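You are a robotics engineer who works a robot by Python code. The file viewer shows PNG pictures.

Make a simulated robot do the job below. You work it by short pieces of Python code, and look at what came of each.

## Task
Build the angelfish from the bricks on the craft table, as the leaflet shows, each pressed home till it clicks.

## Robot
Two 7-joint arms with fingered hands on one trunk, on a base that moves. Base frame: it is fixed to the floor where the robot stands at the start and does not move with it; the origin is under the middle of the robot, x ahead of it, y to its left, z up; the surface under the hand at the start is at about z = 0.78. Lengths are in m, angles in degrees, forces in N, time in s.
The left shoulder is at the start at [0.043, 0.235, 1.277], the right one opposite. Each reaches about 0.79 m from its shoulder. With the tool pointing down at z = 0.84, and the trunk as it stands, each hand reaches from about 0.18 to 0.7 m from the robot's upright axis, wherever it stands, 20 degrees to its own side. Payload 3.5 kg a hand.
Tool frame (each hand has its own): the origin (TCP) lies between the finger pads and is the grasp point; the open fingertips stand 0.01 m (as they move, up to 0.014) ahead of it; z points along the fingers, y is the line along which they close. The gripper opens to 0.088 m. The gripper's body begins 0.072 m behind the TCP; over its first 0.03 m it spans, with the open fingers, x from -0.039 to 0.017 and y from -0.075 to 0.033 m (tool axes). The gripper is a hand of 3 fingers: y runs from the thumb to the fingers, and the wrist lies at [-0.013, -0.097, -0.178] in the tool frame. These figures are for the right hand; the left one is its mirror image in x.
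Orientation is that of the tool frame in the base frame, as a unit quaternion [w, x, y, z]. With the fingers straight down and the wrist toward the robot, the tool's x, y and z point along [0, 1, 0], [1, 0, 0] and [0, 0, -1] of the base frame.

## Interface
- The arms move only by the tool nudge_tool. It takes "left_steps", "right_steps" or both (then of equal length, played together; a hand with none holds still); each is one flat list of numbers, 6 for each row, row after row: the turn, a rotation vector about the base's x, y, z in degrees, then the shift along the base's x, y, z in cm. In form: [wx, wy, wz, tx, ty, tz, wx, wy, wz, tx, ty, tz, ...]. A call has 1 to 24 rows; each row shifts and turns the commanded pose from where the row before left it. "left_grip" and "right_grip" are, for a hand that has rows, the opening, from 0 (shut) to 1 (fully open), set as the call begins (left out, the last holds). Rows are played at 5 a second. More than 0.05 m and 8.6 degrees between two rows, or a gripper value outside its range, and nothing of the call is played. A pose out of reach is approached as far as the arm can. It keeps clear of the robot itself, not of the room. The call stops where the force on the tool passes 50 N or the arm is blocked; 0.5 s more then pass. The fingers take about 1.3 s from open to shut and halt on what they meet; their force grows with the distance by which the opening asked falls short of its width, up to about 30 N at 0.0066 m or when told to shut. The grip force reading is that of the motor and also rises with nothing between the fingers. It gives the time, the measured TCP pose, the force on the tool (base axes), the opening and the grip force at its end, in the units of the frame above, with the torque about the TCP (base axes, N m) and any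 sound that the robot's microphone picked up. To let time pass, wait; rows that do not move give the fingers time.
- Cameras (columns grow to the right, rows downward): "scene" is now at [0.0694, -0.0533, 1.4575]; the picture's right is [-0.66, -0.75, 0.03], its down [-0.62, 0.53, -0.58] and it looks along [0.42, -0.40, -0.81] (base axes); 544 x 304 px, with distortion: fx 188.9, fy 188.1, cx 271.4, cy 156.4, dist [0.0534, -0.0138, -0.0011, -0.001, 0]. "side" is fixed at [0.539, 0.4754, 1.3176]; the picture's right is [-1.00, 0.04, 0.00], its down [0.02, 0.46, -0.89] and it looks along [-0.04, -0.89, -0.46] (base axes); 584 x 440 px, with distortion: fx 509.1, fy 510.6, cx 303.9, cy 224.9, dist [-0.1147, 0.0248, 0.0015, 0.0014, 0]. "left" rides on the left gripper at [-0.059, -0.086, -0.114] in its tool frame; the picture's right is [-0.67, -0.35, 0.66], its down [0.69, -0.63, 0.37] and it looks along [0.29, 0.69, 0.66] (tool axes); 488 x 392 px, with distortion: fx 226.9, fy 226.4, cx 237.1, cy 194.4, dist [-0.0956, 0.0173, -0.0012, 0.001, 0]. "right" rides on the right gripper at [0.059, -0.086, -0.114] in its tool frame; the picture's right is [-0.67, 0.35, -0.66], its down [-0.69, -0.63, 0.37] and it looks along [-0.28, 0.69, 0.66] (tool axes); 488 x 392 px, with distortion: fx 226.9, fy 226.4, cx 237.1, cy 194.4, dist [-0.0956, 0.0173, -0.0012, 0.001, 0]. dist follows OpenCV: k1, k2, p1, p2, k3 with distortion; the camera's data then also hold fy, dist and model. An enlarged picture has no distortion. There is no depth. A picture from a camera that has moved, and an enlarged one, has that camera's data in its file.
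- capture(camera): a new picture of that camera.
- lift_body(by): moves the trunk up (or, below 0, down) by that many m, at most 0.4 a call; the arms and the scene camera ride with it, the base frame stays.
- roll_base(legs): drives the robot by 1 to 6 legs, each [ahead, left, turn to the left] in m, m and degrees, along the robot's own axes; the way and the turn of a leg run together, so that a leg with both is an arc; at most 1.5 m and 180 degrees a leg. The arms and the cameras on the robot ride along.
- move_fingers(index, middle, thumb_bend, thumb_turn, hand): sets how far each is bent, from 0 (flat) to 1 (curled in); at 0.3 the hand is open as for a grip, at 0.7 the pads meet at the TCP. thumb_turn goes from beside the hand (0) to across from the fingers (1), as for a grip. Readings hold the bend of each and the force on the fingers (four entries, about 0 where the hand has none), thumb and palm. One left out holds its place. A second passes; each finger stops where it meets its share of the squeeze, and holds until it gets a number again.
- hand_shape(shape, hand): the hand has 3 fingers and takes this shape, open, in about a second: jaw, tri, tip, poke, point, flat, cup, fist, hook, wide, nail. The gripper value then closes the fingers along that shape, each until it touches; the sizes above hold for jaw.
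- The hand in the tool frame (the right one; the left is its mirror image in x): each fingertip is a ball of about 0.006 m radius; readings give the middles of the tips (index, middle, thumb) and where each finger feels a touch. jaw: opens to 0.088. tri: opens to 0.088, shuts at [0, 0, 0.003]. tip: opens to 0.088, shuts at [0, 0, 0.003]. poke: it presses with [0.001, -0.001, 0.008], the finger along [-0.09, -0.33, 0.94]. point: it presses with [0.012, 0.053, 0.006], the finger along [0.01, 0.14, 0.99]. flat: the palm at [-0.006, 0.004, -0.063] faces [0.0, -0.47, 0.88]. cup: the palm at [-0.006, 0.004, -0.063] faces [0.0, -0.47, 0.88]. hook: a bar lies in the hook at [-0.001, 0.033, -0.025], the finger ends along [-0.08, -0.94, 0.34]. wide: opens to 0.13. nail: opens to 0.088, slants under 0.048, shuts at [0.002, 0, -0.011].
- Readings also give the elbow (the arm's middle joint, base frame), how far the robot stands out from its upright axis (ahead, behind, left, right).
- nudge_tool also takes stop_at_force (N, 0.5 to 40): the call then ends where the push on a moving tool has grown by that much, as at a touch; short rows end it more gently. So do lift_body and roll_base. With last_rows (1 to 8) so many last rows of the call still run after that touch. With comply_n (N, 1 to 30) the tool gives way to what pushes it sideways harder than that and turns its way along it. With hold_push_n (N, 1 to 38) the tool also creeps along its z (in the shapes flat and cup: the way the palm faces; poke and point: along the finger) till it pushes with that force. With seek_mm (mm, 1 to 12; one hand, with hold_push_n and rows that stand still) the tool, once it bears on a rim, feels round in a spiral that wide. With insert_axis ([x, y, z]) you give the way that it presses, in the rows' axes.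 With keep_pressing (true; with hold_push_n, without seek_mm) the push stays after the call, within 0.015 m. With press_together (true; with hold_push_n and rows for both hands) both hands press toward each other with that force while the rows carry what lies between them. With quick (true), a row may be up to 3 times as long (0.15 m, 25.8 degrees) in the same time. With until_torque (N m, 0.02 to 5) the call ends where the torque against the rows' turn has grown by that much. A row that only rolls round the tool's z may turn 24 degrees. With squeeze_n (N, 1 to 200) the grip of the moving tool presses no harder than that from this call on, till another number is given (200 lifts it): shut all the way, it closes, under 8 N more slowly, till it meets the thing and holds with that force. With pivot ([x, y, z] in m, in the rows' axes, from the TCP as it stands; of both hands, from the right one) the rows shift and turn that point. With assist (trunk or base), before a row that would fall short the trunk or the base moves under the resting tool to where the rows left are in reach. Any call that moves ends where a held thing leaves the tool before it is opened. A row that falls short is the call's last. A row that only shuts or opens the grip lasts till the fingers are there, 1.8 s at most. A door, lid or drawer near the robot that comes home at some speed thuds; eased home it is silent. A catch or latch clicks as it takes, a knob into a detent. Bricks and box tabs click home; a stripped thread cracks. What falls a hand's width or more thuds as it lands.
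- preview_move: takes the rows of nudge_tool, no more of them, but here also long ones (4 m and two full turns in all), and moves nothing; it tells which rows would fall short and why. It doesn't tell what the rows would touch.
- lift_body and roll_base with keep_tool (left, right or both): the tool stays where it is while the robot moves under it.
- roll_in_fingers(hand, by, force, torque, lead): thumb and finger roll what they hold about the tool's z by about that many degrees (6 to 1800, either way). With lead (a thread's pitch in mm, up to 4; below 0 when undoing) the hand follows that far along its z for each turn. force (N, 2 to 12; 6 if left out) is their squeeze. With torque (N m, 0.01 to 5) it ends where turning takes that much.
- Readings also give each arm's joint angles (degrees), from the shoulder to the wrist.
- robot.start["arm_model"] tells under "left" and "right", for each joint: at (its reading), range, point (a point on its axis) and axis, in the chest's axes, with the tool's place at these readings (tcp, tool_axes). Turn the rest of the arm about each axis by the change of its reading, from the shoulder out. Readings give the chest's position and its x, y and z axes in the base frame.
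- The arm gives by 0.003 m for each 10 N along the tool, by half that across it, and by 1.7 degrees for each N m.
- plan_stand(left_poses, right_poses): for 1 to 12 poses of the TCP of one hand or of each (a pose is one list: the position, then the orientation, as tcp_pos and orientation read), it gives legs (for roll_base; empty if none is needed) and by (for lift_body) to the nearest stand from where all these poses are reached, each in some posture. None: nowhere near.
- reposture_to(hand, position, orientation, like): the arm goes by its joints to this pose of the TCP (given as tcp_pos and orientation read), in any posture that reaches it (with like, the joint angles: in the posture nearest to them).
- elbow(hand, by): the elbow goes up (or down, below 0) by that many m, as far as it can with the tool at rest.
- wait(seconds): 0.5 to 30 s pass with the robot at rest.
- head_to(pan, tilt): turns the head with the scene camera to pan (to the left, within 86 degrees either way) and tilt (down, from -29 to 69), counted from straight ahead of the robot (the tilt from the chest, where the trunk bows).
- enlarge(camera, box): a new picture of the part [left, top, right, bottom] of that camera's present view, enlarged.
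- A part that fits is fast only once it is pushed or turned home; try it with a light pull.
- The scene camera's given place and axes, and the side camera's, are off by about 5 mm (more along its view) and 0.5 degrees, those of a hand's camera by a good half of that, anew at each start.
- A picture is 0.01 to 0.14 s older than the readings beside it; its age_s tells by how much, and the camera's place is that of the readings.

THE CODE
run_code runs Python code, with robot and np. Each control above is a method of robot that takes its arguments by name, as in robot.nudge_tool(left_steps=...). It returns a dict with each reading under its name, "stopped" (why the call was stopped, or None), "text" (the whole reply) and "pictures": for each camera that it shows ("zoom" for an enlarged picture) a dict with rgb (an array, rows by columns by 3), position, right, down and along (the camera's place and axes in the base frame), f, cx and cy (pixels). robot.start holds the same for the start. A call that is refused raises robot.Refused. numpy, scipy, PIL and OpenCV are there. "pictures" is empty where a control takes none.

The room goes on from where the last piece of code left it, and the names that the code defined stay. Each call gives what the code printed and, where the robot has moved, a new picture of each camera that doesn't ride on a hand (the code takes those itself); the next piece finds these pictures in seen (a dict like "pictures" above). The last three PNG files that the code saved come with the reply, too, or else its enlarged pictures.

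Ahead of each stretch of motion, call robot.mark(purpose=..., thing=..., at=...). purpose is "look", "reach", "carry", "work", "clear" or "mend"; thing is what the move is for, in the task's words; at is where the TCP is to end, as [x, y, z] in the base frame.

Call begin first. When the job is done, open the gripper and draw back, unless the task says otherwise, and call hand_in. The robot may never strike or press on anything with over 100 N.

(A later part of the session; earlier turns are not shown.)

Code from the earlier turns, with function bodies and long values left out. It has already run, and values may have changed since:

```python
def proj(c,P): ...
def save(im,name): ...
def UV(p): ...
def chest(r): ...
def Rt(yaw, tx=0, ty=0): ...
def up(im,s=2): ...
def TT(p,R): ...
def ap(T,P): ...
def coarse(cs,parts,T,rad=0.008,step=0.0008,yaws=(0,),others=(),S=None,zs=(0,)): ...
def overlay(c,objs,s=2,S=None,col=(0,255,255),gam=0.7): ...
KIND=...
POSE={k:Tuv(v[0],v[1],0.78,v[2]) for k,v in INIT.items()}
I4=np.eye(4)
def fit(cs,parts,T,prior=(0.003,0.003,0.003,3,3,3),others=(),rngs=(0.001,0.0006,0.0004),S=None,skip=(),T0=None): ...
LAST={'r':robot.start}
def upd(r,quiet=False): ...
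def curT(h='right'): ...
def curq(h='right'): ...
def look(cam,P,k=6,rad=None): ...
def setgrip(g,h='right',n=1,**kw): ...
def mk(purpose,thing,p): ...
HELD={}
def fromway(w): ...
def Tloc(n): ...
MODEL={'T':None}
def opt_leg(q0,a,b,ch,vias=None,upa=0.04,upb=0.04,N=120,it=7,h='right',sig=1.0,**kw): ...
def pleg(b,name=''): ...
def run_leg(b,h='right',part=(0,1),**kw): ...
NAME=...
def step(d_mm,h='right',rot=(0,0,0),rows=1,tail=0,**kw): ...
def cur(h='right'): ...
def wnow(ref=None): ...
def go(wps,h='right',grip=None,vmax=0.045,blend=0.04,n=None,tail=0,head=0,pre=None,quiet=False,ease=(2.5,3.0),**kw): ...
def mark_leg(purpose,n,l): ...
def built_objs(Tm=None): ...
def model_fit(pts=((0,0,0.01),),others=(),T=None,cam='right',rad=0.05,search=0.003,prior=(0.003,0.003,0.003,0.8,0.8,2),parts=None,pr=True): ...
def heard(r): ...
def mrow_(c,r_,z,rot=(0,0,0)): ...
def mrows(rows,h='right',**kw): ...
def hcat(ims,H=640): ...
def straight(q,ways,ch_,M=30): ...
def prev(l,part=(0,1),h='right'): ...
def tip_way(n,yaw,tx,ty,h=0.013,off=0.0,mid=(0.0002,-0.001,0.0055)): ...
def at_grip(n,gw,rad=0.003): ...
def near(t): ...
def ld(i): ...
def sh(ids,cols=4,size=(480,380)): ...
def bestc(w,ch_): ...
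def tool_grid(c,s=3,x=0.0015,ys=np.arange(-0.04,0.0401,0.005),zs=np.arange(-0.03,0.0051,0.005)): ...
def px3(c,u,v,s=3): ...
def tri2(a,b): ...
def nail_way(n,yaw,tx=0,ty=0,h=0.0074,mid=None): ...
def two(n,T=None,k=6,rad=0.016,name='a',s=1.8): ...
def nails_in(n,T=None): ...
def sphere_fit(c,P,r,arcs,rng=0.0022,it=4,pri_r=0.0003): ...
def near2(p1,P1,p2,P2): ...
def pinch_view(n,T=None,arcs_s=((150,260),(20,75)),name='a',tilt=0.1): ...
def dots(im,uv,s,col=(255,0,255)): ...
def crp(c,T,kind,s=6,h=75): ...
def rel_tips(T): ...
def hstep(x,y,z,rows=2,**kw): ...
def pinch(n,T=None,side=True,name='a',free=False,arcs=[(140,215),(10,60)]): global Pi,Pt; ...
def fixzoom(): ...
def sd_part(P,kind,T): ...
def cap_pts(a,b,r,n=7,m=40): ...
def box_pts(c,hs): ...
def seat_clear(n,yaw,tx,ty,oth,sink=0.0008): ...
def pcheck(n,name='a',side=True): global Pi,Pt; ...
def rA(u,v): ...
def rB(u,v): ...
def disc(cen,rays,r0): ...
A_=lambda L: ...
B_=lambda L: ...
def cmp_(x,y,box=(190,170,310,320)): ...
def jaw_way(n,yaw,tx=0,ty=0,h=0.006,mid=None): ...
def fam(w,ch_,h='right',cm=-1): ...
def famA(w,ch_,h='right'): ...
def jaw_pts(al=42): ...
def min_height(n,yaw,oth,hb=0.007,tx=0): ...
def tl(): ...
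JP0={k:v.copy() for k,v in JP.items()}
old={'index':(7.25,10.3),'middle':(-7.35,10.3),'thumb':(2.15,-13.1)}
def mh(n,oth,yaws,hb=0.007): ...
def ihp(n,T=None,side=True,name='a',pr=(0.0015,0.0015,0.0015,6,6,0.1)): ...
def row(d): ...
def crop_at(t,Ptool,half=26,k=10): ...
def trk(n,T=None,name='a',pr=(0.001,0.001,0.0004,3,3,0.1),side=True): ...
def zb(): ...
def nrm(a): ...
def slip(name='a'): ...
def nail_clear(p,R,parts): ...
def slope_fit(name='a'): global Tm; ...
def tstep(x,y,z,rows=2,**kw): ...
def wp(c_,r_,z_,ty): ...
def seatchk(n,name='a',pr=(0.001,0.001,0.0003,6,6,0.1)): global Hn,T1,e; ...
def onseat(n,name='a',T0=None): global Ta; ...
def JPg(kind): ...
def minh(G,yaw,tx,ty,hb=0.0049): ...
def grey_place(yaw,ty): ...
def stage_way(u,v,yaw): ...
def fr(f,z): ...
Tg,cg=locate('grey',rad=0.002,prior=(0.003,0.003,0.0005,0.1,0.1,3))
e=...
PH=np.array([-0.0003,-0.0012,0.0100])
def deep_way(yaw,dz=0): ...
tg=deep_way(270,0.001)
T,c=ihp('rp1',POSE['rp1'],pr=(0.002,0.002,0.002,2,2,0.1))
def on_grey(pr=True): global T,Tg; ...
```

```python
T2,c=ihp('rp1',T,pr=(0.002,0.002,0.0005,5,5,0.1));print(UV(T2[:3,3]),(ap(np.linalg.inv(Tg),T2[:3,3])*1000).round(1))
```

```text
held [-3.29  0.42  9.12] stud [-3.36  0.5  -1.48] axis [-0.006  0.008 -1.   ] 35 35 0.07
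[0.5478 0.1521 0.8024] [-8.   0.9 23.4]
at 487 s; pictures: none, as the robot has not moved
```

View /workdir/runs/start0/a.png

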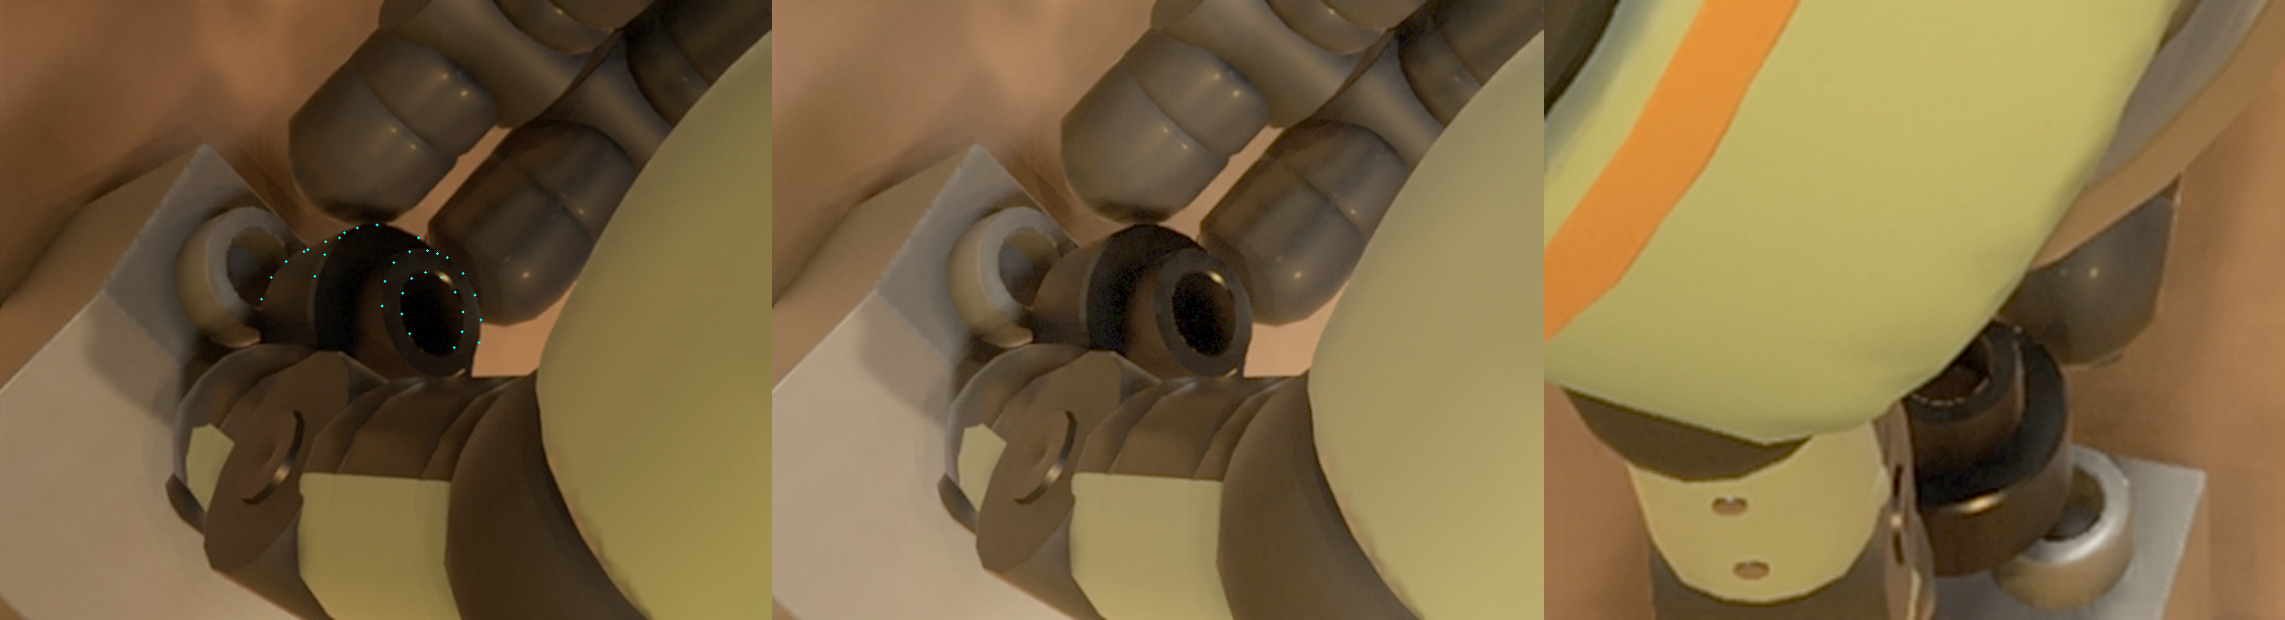

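```python
T=T2
mk('reach',NAME['rp1'],cur()[0])
r=setgrip(0.08,squeeze_n=3);tl()
T,c=ihp('rp1',T,pr=(0.001,0.001,0.0005,5,5,0.1));HELD['rp1']=np.linalg.inv(curT())@T
```

```text
t 488.0 stopped None | uvz [0.5511 0.1525 0.8115] yaw -90.0 z-axis [-0.004  0.    -1.   ] read [0.5522 0.1522 0.8114] F [-0.   0.2 -0.1] w 0.0089 gf 3.1
   q [71.9, 63.6, -124.8, 94.3, -102.8, 75.5, -7.0] elbow [0.577 0.115 1.243]
   >> stops so far: 1
   tips [[0.0053, 0.0079, 0.0039], [-0.0102, 0.0121, 0.0032], [0.0012, -0.01, 0.003]] ff [0.8, 1.7, 0.0, 0.0, 2.1, 0.1]
t 488.0 tips [[5.3, 7.9, 3.9], [-10.2, 12.1, 3.2], [1.2, -10.0, 3.0]] ff [0.8, 1.7, 2.1] w 0.0089 gf 3.1 bend [0.7, 0.64, 0.66, 1.0] Fz -0.1
     touch [[0.003, 0.0062, 0.0025], [-0.0071, 0.0093, 0.0028], [-0.0018, -0.0063, 0.0034]] | None
held [-1.11  0.35  9.19] stud [-1.04  0.47 -1.41] axis [ 0.007  0.011 -1.   ] 16 22 0.127
at 488 s; pictures: scene, side
```

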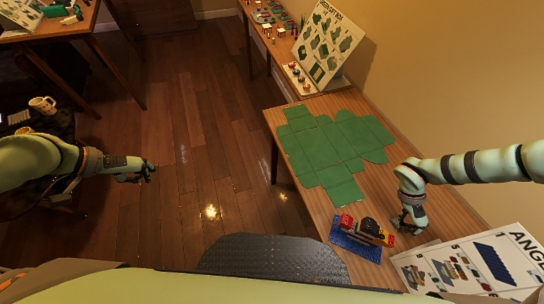

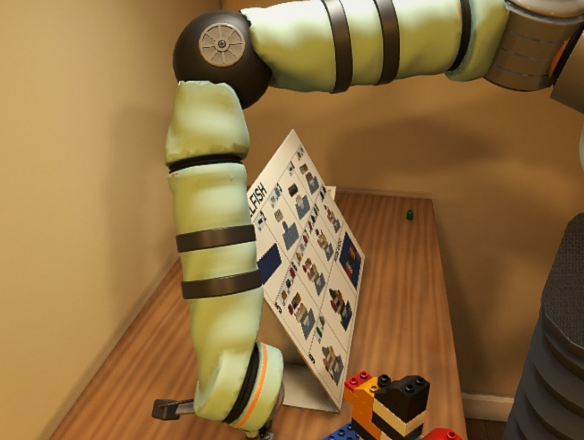

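View /workdir/runs/start0/a.png

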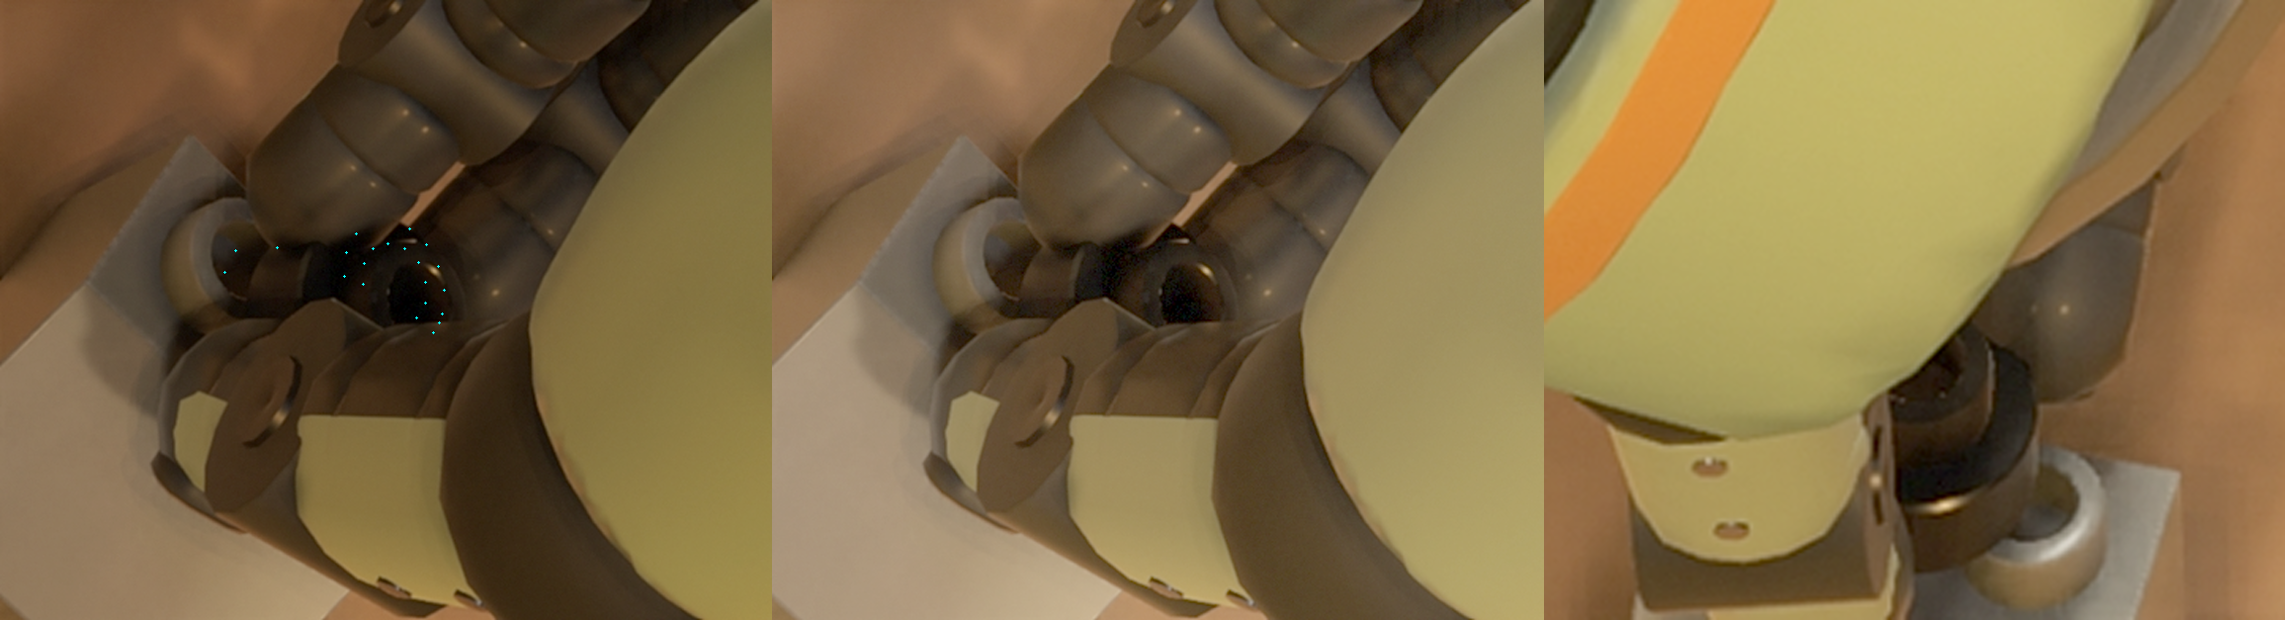

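```python
def jtrk(n,T=None,name='a',pr=(0.001,0.001,0.0004,2,2,0.1),side=True,co=0.001):
    Tt=curT();T=Tt@HELD[n] if T is None else T;t=np.array(LAST['r']['right_fingertips']);Rn=Tt[:3,:3]
    c=look('right',ap(T,[0,0,0.008]),rad=0.014)
    c['S']=np.vstack([c['S'][:0],np.array([np.r_[ap(Tt,p_),r_] for p_,r_ in JS])])
    T1=T
    if co: T1,s=coarse([c],[(KIND[n],I4)],T,rad=co,step=0.00025)
    T1,info=fit([c],[(KIND[n],I4)],T1,prior=pr,rngs=(0.0006,0.0004,0.0003));Hn=np.linalg.inv(Tt)@T1
    print('held',(Hn[:3,3]*1000).round(2),'stud',(ap(Hn,[0,0,0.0106])*1000).round(2),'axis',Hn[:3,2].round(3),info['n'],info['nvis'],info['med_mm'],'uvz',UV(T1[:3,3]).round(4))
    ims=[overlay(c,[(KIND[n],T1)],1.8,gam=0.5),up((255*(c['rgb']/255.)**0.45).astype(np.uint8),1.8)]
    if side: c2=look('side',ap(T,[0,0,0.008]),k=6);p=np.array(proj(c2,ap(T,[0,0,0.006]))).ravel();x0=int(max(0,p[0]-110));y0=int(max(0,p[1]-110));ims.append(up((255*(c2['rgb'][y0:y0+220,x0:x0+220]/255.)**0.6).astype(np.uint8),3))
    if name: save(hcat(ims,640),name)
    return T1,Hn
JS=[((0.0053,0.0074,0.0062),0.0066),((0.0053,0.012,0.000),0.0072),((0.001,-0.0105,0.0055),0.0072),((0.002,-0.012,-0.001),0.0085),((0.001,-0.018,-0.004),0.010),((-0.003,-0.017,-0.006),0.009)]
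T1,Hn=jtrk('rp1',curT()@TT([-0.0036,0.0012,0.0092],np.diag([1,-1,-1.])))
```

```text
held [-3.53  0.64  9.22] stud [-3.54  0.65 -1.38] axis [-0.001  0.001 -1.   ] 12 17 0.068 uvz [0.5475 0.1519 0.8023]
at 488 s; pictures: none, as the robot has not moved
```

View /workdir/runs/start0/a.png

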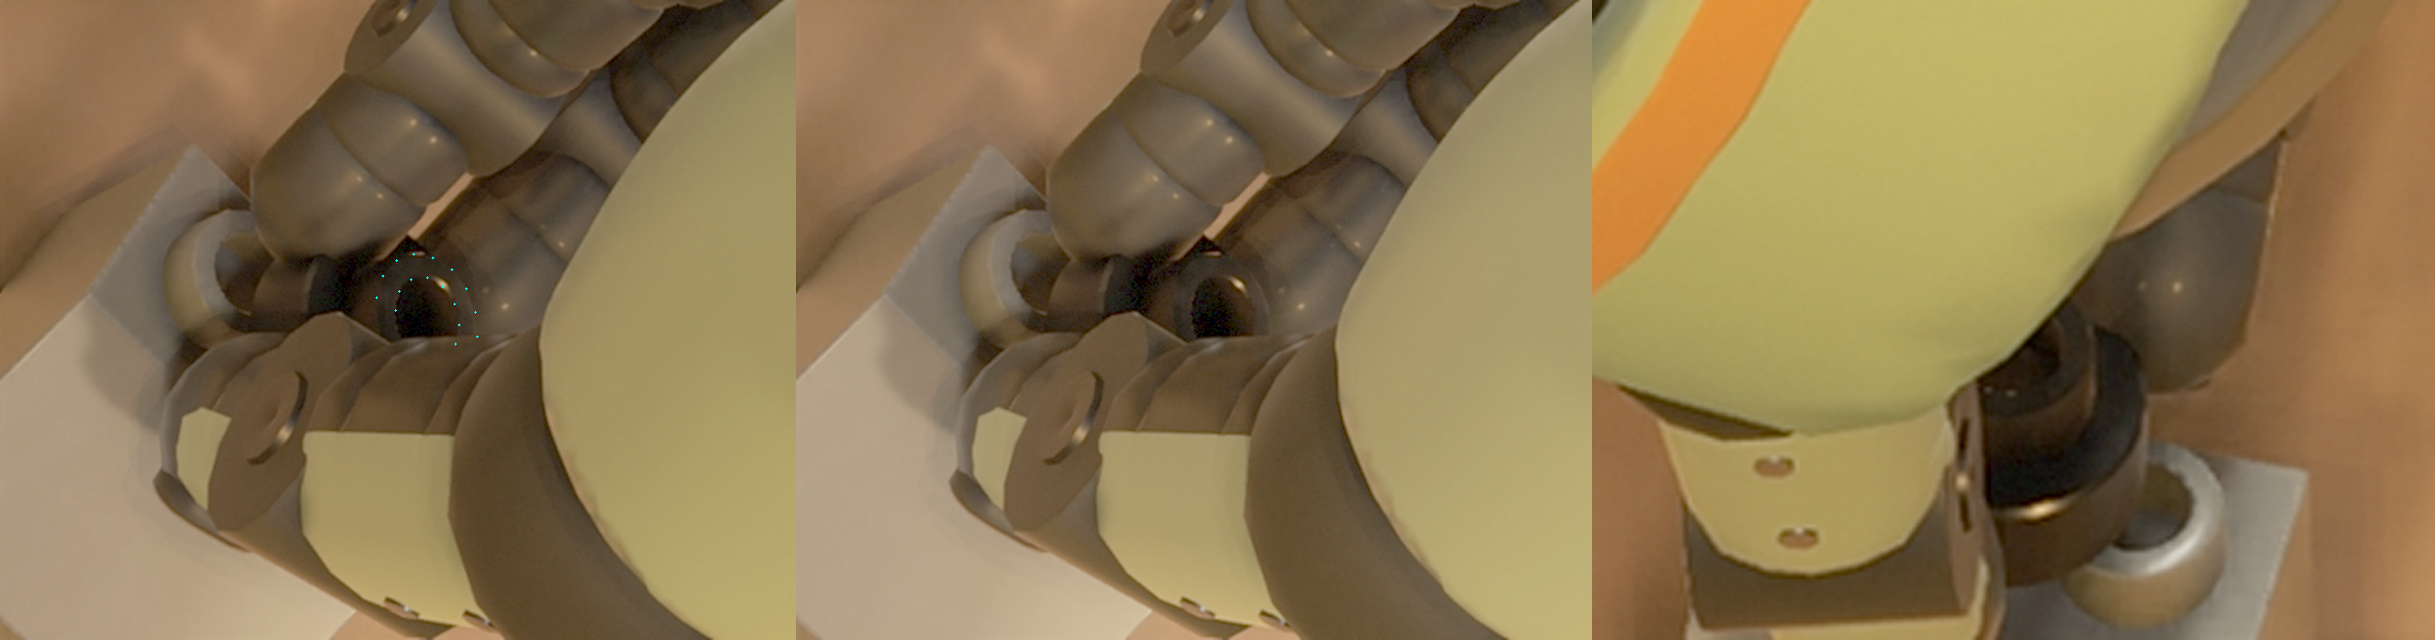

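```python
HELD['rp1']=Hn;T=T1
def JPn(new):
    out={}
    for k,v in JP0.items():
        P=v+np.r_[np.array(new[k][:2])-old[k],new[k][2]]/1000;out[k]=P
    return out
Gn=JPn({'index':(10.0,7.8,-0.6),'middle':(-6.8,11.1,0),'thumb':(5.0,-12.1,0)})
Tt=MODEL['T']@Tloc('rp1')
for yaw in range(260,312,4):
    print(yaw,[minh(Gn,yaw,tx,ty,hb=0.0038) for tx,ty in ((0,0),(0,-5),(3,-5))])
```

```text
260 [(array([ 2.1, 13.7,  2.1]), 14.7), (array([ 2.1, 13.1,  2.1]), 15.3), (array([ 2.4, 13.8,  2.1]), 17.0)]
264 [(array([ 2.1, 13.7,  2.1]), 14.1), (array([ 2.1, 13.1,  2.1]), 14.6), (array([ 2.1, 13.8,  2.1]), 16.4)]
268 [(array([ 2.1, 13.7,  3.4]), 13.5), (array([ 2.1, 13.1,  2.1]), 14.0), (array([ 2.1, 13.8,  2.1]), 15.8)]
272 [(array([ 2.1, 13.7,  5.7]), 12.9), (array([ 2.1, 12.8,  5.7]), 13.1), (array([ 2.1, 13.5,  5. ]), 15.0)]
276 [(array([ 2.1, 13.7,  7.5]), 12.4), (array([ 2.1, 12.8,  7.5]), 12.5), (array([ 2.1, 13.5,  6.8]), 14.4)]
280 [(array([ 2.1, 12.1,  8.5]), 10.7), (array([ 2.1, 11.6,  8.5]), 10.9), (array([ 2.1, 12.1,  7.8]), 12.8)]
284 [(array([ 2.1, 11.7,  8.9]), 9.9), (array([ 2.1, 10.9,  8.9]), 9.8), (array([ 2.1, 11.3,  8.2]), 11.6)]
288 [(array([ 2.1, 11.1, 10.6]), 9.0), (array([ 2.1, 10.3, 10.9]), 9.3), (array([ 2.3, 10.7, 10. ]), 10.7)]
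292 [(array([ 2.1,  9.3, 11.3]), 8.8), (array([ 2.3,  8.3, 14.1]), 11.4), (array([ 2.7,  8.7, 13.4]), 12.3)]
296 [(array([ 2.1,  7.3, 14.2]), 10.8), (array([ 2.7,  6.5, 14.5]), 11.3), (array([ 3. ,  7.1, 13.8]), 12.3)]
300 [(array([ 2.1,  6.9, 15.5]), 11.5), (array([ 2.8,  6.1, 14.8]), 11.1), (array([ 3.1,  6.5, 14.2]), 12.2)]
304 [(array([ 2.1,  6.1, 16.3]), 11.9), (array([ 2.7,  5.2, 15.8]), 11.6), (array([ 3.1,  5.7, 14.5]), 12.1)]
308 [(array([ 2.1,  5.1, 16.9]), 12.1), (array([ 2.7,  3.5, 16.9]), 12.1), (array([ 3.3,  2.8, 15.2]), 12.4)]
at 488 s; pictures: none, as the robot has not moved
```

```python
def seat_way(yaw,h,off=(0,0)):
    R=Rt(yaw);Ts=MODEL['T']@Tloc('rp1');return np.r_[UV(ap(Ts,[off[0],off[1],h])-R@HELD['rp1'][:3,3]),yaw,0,0]
wB=seat_way(288,0.022);print(wB.round(4))
ch=chest(LAST['r'])
l=opt_leg(curq(),wnow(270),wB,ch,vias=[[0.52,0.153,0.925,278,0,0]],upa=0.04,upb=0.008,skip=('rp1','grey'),N=60,it=4,op=0.015,sig=0.3);pleg(l)
print(prev(l))
```

```text
[  0.4195   0.1547   0.9323 288.       0.       0.    ]
 cost 0.30 arm/hand/self/joint/err/viol/len [ 92  32 134  12   0   0  21] qend [  90   62 -125  131 -114   89   12]
every row is in reach
right fingertips at the last pose, as now bent (base frame): [[0.449, 0.061, 0.929], [0.434, 0.055, 0.929], [0.443, 0.078, 0.929]]
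None
at 488 s; pictures: scene, side
```

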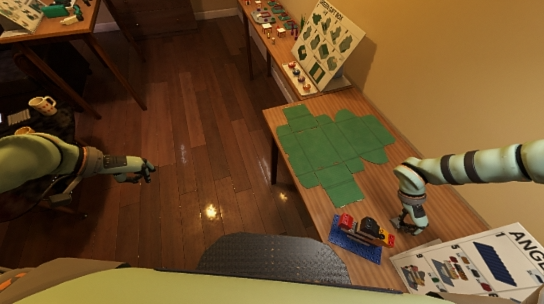

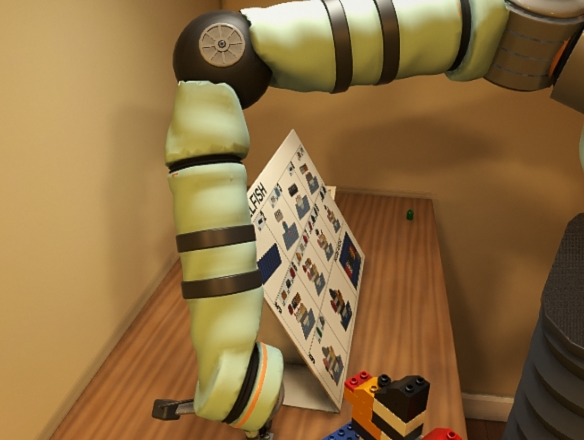

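```python
mk('carry',NAME['rp1'],fromway(wB)[0])
r=step([0,0,5],rows=2);tl();T1,Hn=jtrk('rp1')
```

```text
t 488.7 stopped None | uvz [0.5512 0.1531 0.8166] yaw -90.0 z-axis [-0.004  0.002 -1.   ] read [0.5518 0.1532 0.8176] F [-0.4 -0.3 -0.5] w 0.0086 gf 3.0
   q [72.7, 64.2, -124.9, 95.2, -102.9, 76.0, -7.0] elbow [0.58  0.111 1.248]
   >> stops so far: 1
t 488.7 tips [[5.3, 7.9, 3.9], [-10.2, 12.1, 3.2], [1.3, -11.2, 2.8]] ff [0.6, 1.8, 2.2] w 0.0086 gf 3.0 bend [0.69, 0.64, 0.67, 1.0] Fz -0.5
     touch [[0.0029, 0.0062, 0.0032], [-0.0074, 0.0082, 0.0027], [-0.0007, -0.0063, 0.0028]] | None
held [-3.53  0.38  9.22] stud [-3.52  0.37 -1.38] axis [ 0.001 -0.002 -1.   ] 16 24 0.09 uvz [0.5476 0.1527 0.8074]
at 489 s; pictures: scene, side
```

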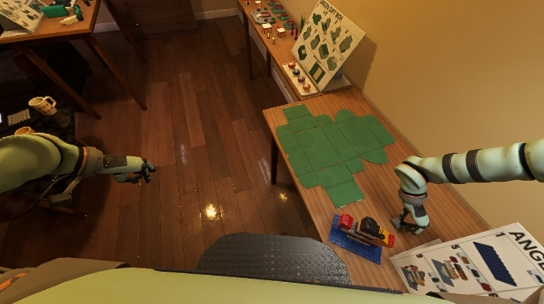

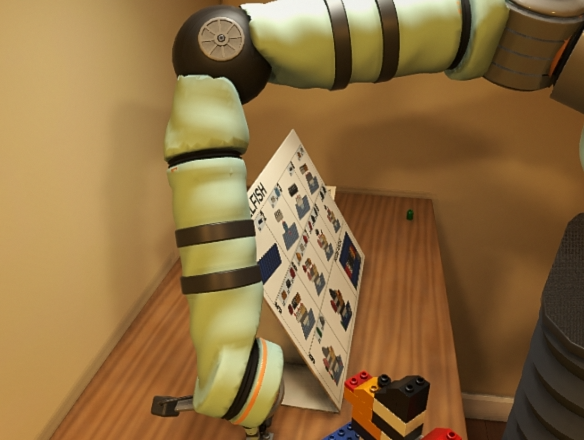

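View /workdir/runs/start0/a.png

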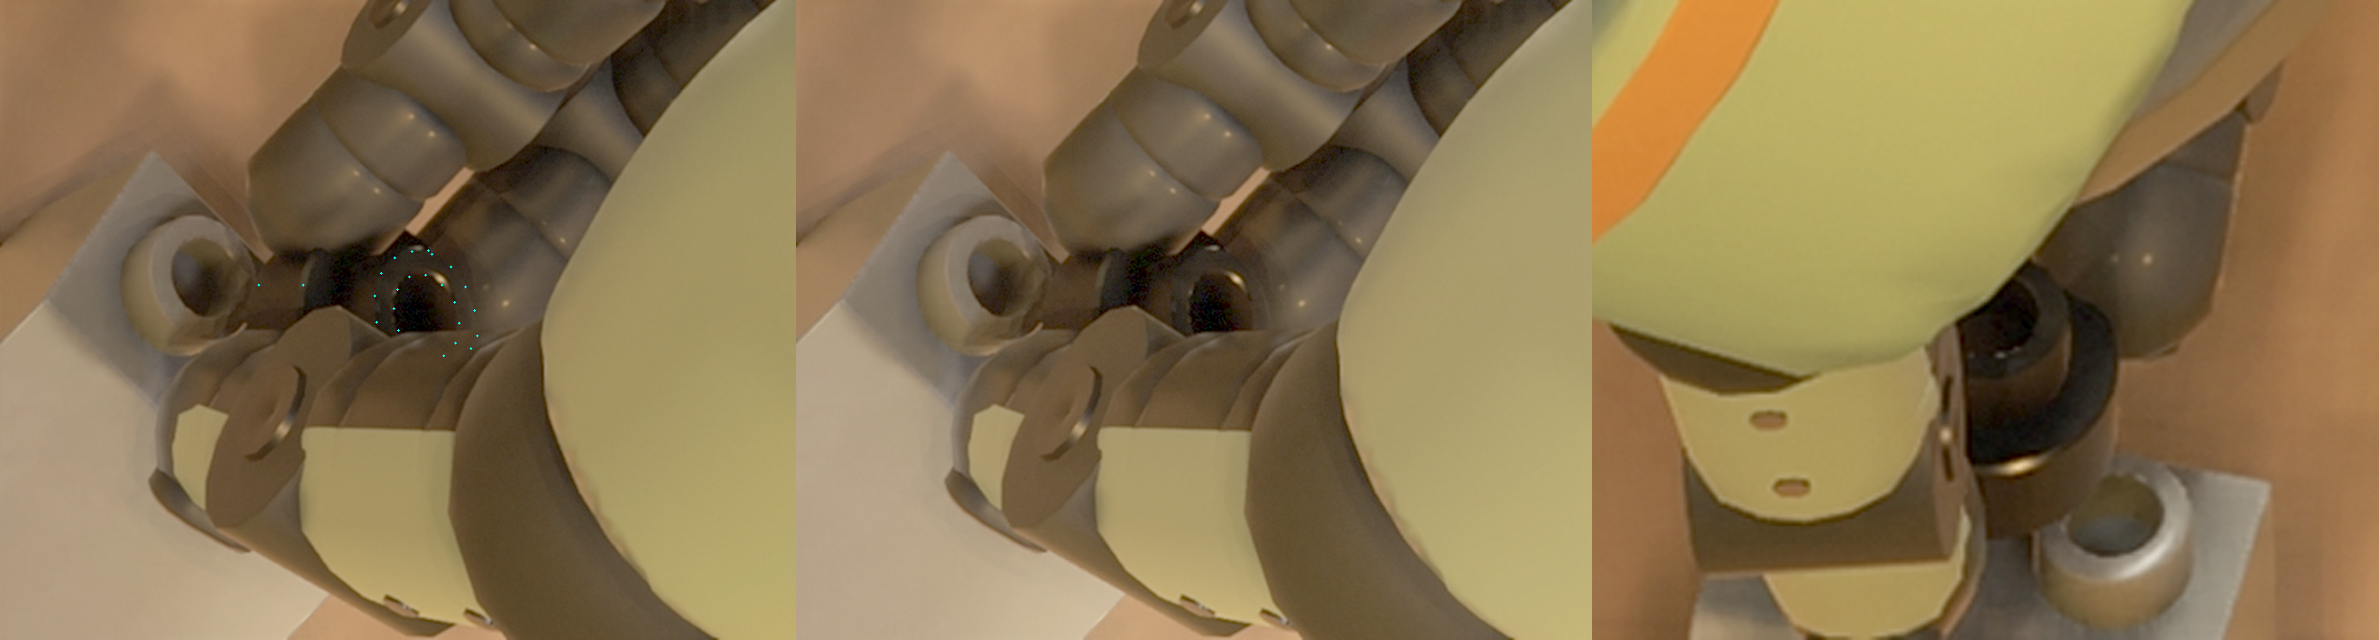

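```python
HELD['rp1']=Hn
wB=seat_way(288,0.021)
l=opt_leg(curq(),wnow(270),wB,ch,vias=[[0.51,0.154,0.928,280,0,0]],upa=0.035,upb=0.004,skip=('rp1','grey'),N=60,it=4,op=0.015,sig=0.2);pleg(l)
if l['info'][1]>20 and l['info'][5]<1.5:
    mark_leg('carry','rp1',l);r=run_leg(l,vmax=0.018);tl();print(heard(r))
    T1,Hn=jtrk('rp1')
```

```text
cost 0.27 arm/hand/self/joint/err/viol/len [ 94  35 134  13   0   0  20] qend [  90   61 -125  131 -114   88   12]
t 491.9 stopped None | uvz [0.4193 0.1534 0.9323] yaw -72.0 z-axis [ 0.001  0.004 -1.   ] read [0.4207 0.1528 0.9321] F [-1.5 -1.1 -0.1] w 0.0084 gf 3.6
   q [87.7, 62.9, -122.0, 131.5, -116.9, 91.2, 10.9] elbow [0.567 0.143 1.31 ]
   >> stops so far: 1
   rows 14 err mm [-0.2 -1.1  1. ] deg [ 0.26 -0.05  0.03]
t 491.9 tips [[4.7, 6.3, 3.0], [-9.2, 13.9, 2.8], [0.4, -10.5, 2.0]] ff [0.8, 2.1, 2.5] w 0.0084 gf 3.6 bend [0.69, 0.64, 0.66, 1.0] Fz -0.1
     touch [[0.0033, 0.0056, 0.003], [-0.007, 0.0084, 0.0025], [-0.0007, -0.0061, 0.0029]] | None
[]
held [-3.18  0.54  9.25] stud [-3.24  0.58 -1.35] axis [-0.005  0.003 -1.   ] 14 16 0.062 uvz [0.4165 0.1519 0.923 ]
at 492 s; pictures: scene, side
```

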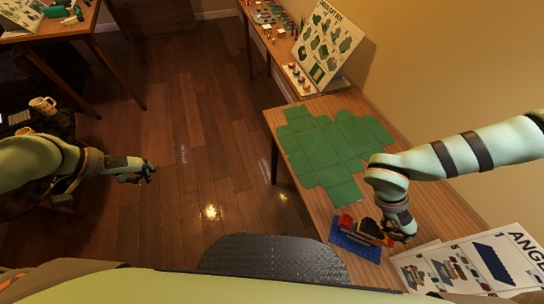

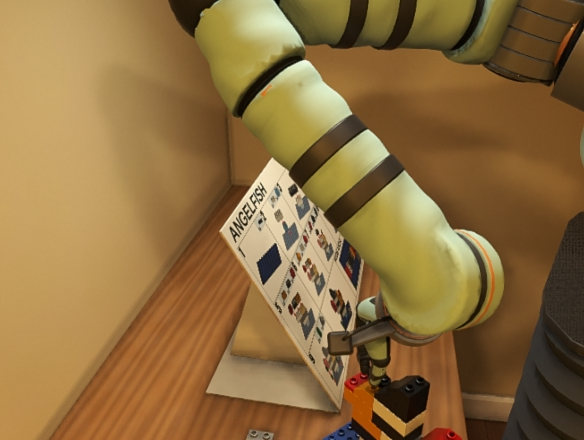

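View /workdir/runs/start0/a.png

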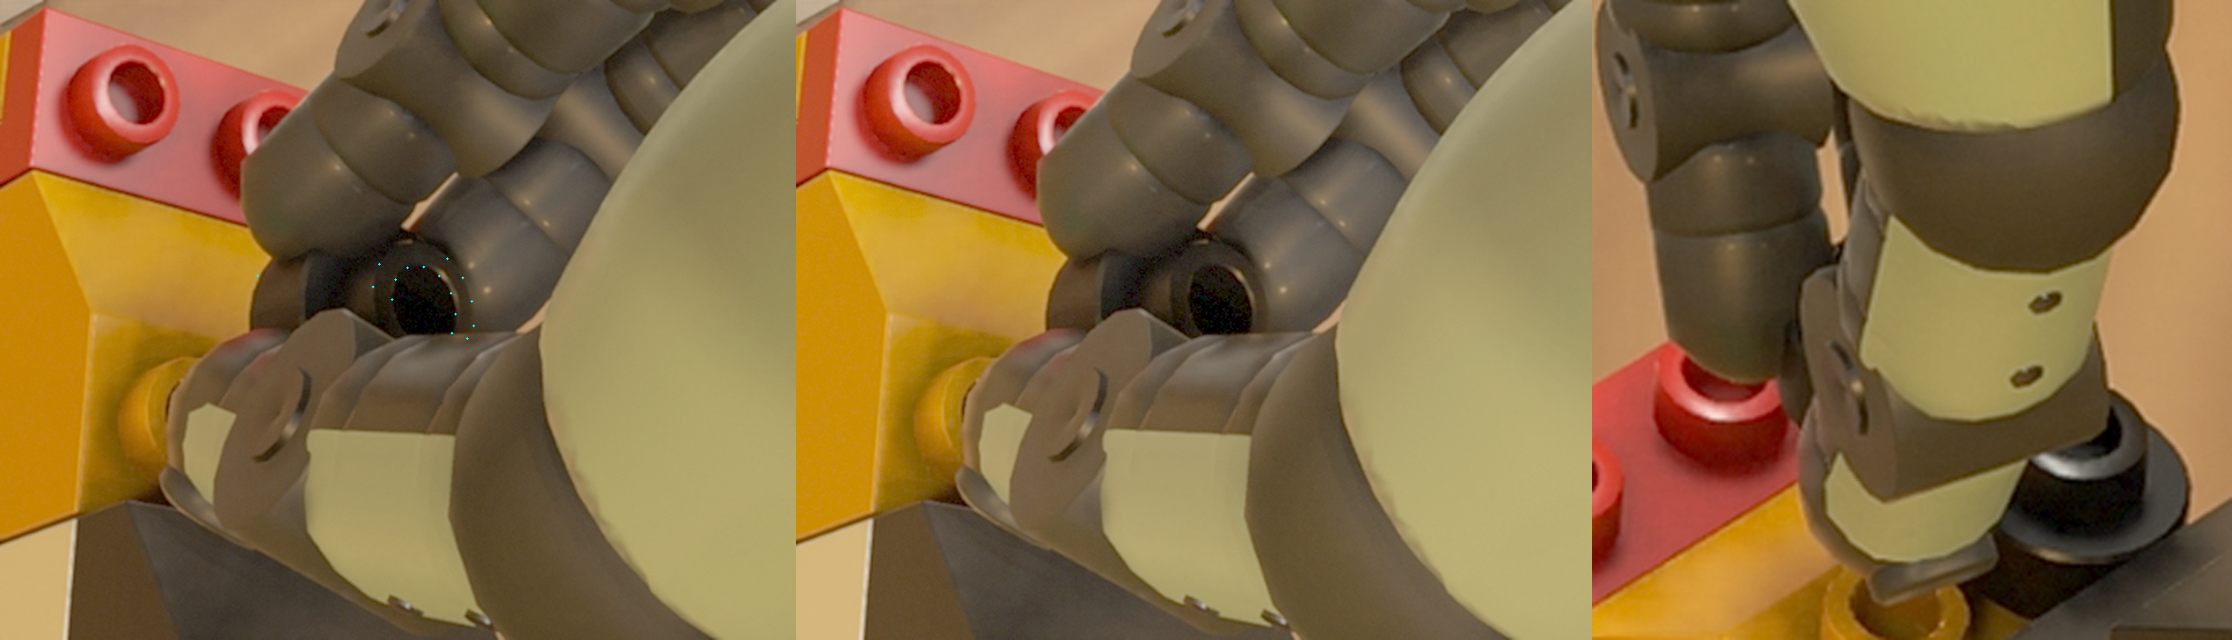

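```python
def jchk(n='rp1',name='a'):
    global e,T1,Hn
    T1,Hn=jtrk(n,name=None,side=False,co=0.0005);z=Tloc(n)[2,3]
    Tm,cs=model_fit([(0.036,0.004,z-0.008),(0.03,0.025,0.06)],others=[(KIND[n],T1)],rad=0.036,search=0.003);MODEL['T']=Tm
    e=ap(np.linalg.inv(Tm@Tloc(n)),T1[:3,3]);print('off seat',(e*1000).round(2),'tilt',np.degrees((Tm[:3,:3].T@T1[:3,2])[:2]).round(1))
    c1=look('right',ap(T1,[0,0,0.0]),rad=0.028);c2=look('side',ap(T1,[0,0,0.002]),k=6);p=np.array(proj(c2,ap(T1,[0,0,-0.004]))).ravel();x0=int(max(0,p[0]-130));y0=int(max(0,p[1]-130))
    save(hcat([overlay(c1,built_objs()+[(KIND[n],T1)],1.9),up((255*(c2['rgb'][y0:y0+260,x0:x0+260]/255.)**0.6).astype(np.uint8),3)],740),name);return e
HELD['rp1']=Hn
e=jchk()
```

```text
held [-3.16  0.61  9.28] stud [-3.23  0.66 -1.32] axis [-0.007  0.005 -1.   ] 15 16 0.056 uvz [0.4165 0.1518 0.923 ]
model right u 0.3918 v 0.1643 z 0.7799 yaw -43.97 tilt(0.18,-0.26) | d mm [-1.7  0.4  0.4] {'n': 1755, 'nvis': 1791, 'med_mm': 0.105, 'sd': array([0.06, 0.06, 0.15, 0.03, 0.02, 0.04])}
off seat [ 1.6   0.36 21.6 ] tilt [-0.1 -0.6]
at 492 s; pictures: a.png
```

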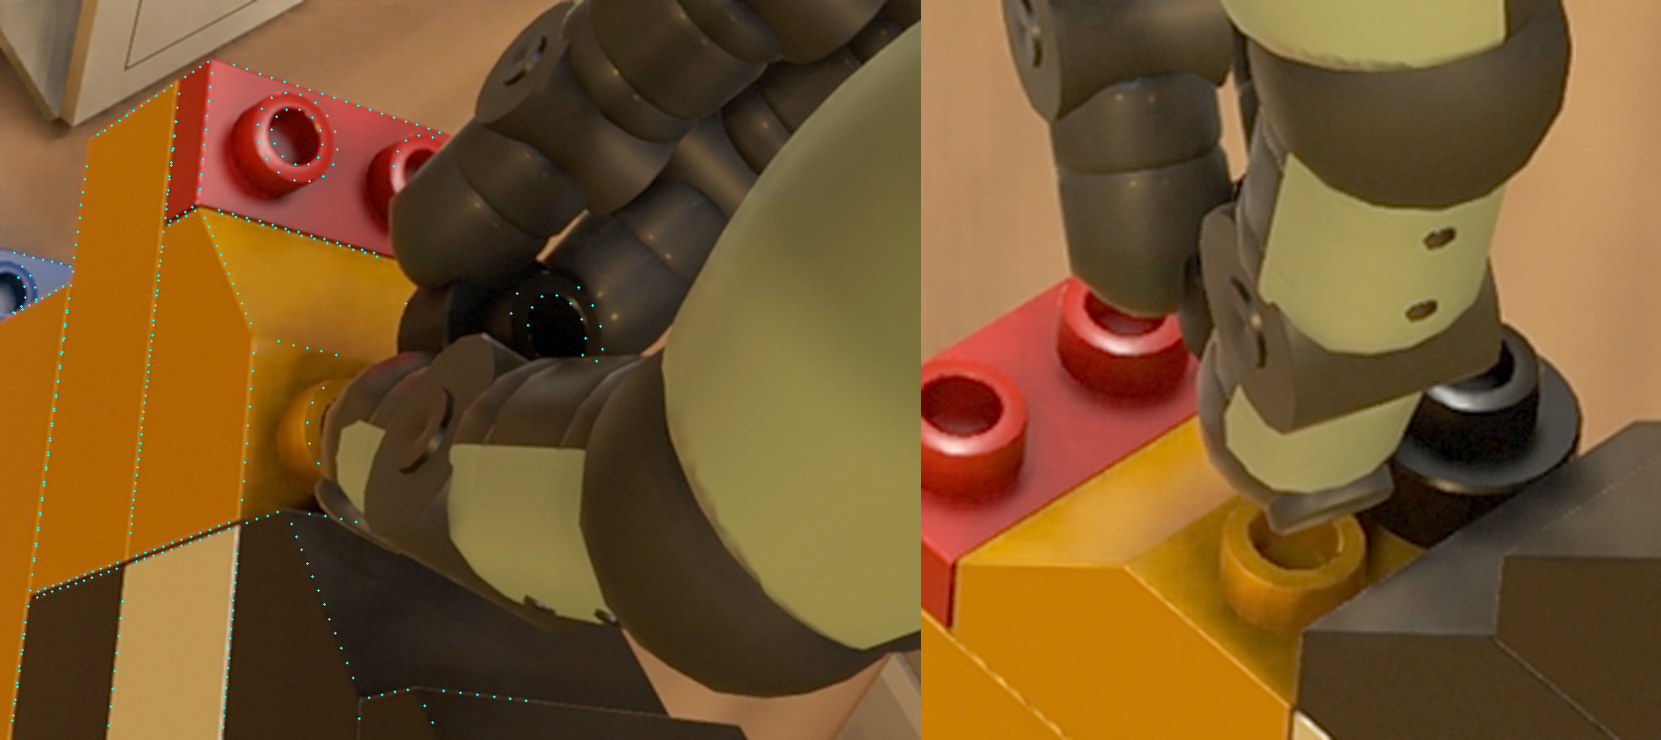

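```python
mk('carry',NAME['rp1'],fromway(seat_way(288,0.0125))[0])
r=mrows([mrow_(-0.8,-0.15,-3.5),mrow_(-0.8,-0.15,-3.5),mrow_(0,0,-2.0)]);tl();e=jchk()
```

```text
t 492.9 stopped None | uvz [0.418  0.1542 0.9233] yaw -71.8 z-axis [-0.001  0.004 -1.   ] read [0.4192 0.155  0.9221] F [ 0.6 -1.2  0.2] w 0.0082 gf 3.4
   q [86.3, 61.8, -121.9, 130.4, -117.3, 90.5, 11.5] elbow [0.566 0.147 1.299]
   >> stops so far: 1
t 492.9 tips [[4.5, 7.7, 3.2], [-9.2, 11.8, 3.0], [0.4, -10.3, 1.9]] ff [0.8, 2.0, 2.4] w 0.0082 gf 3.4 bend [0.69, 0.64, 0.66, 1.0] Fz 0.2
     touch [[0.0033, 0.0051, 0.003], [-0.0064, 0.0095, 0.0029], [-0.0007, -0.0059, 0.003]] | None
held [-2.98  0.56  9.24] stud [-3.04  0.63 -1.35] axis [-0.006  0.007 -1.   ] 14 18 0.048 uvz [0.4153 0.1527 0.914 ]
model right u 0.3918 v 0.1637 z 0.7796 yaw -43.78 tilt(0.24,-0.26) | d mm [-0.  -0.5 -0.3] {'n': 1718, 'nvis': 1752, 'med_mm': 0.109, 'sd': array([0.06, 0.06, 0.15, 0.03, 0.02, 0.04])}
off seat [-0.24  0.38 12.98] tilt [ 0.  -0.6]
at 493 s; pictures: scene, side, a.png
```

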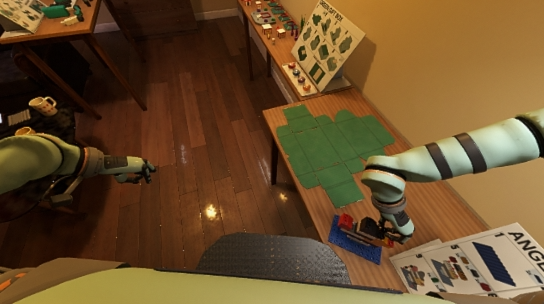

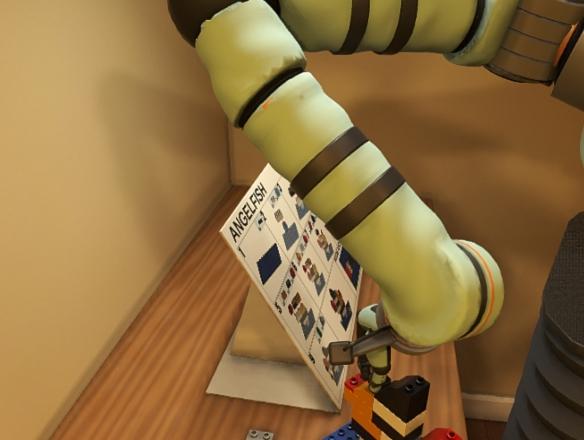

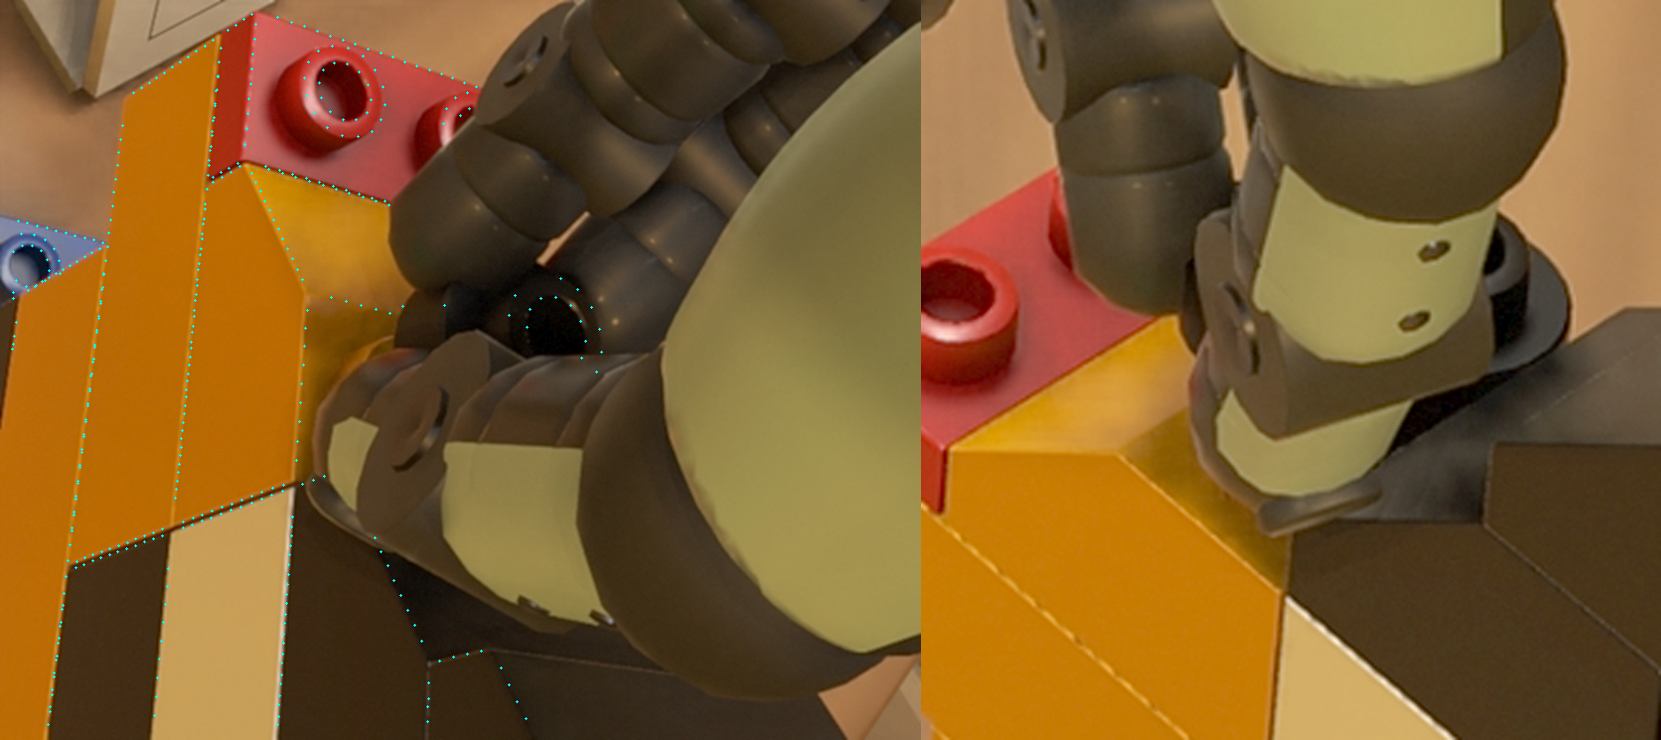

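```python
HELD['rp1']=Hn
mk('carry',NAME['rp1'],fromway(seat_way(288,0.0105))[0])
r=mrows([mrow_(0.15,-0.1,-1.2),mrow_(0.15,-0.1,-1.1)]);tl();e=jchk()
```

```text
t 493.6 stopped None | uvz [0.4187 0.1539 0.9227] yaw -72.0 z-axis [ 0.001  0.003 -1.   ] read [0.4181 0.1552 0.9207] F [ 0.8  0.1 -0.2] w 0.0082 gf 2.9
   q [86.2, 61.7, -122.0, 130.2, -117.4, 90.4, 11.4] elbow [0.569 0.149 1.298]
   >> stops so far: 1
t 493.6 tips [[4.5, 7.7, 3.2], [-9.2, 11.8, 3.0], [0.4, -10.3, 1.9]] ff [0.9, 2.0, 2.5] w 0.0082 gf 2.9 bend [0.69, 0.64, 0.66, 1.0] Fz -0.2
     touch [[0.0033, 0.0058, 0.0034], [-0.0064, 0.0093, 0.0034], [-0.0007, -0.0063, 0.0035]] | None
held [-2.89  0.59  9.3 ] stud [-2.98  0.65 -1.3 ] axis [-0.009  0.006 -1.   ] 16 18 0.067 uvz [0.4161 0.1525 0.9134]
model right u 0.3924 v 0.1637 z 0.7803 yaw -43.96 tilt(0.11,-0.22) | d mm [ 0.6 -0.1  0.7] {'n': 1694, 'nvis': 1731, 'med_mm': 0.106, 'sd': array([0.06, 0.06, 0.14, 0.03, 0.02, 0.04])}
off seat [ 0.32  0.64 11.51] tilt [-0.1 -0.7]
at 494 s; pictures: scene, side, a.png
```

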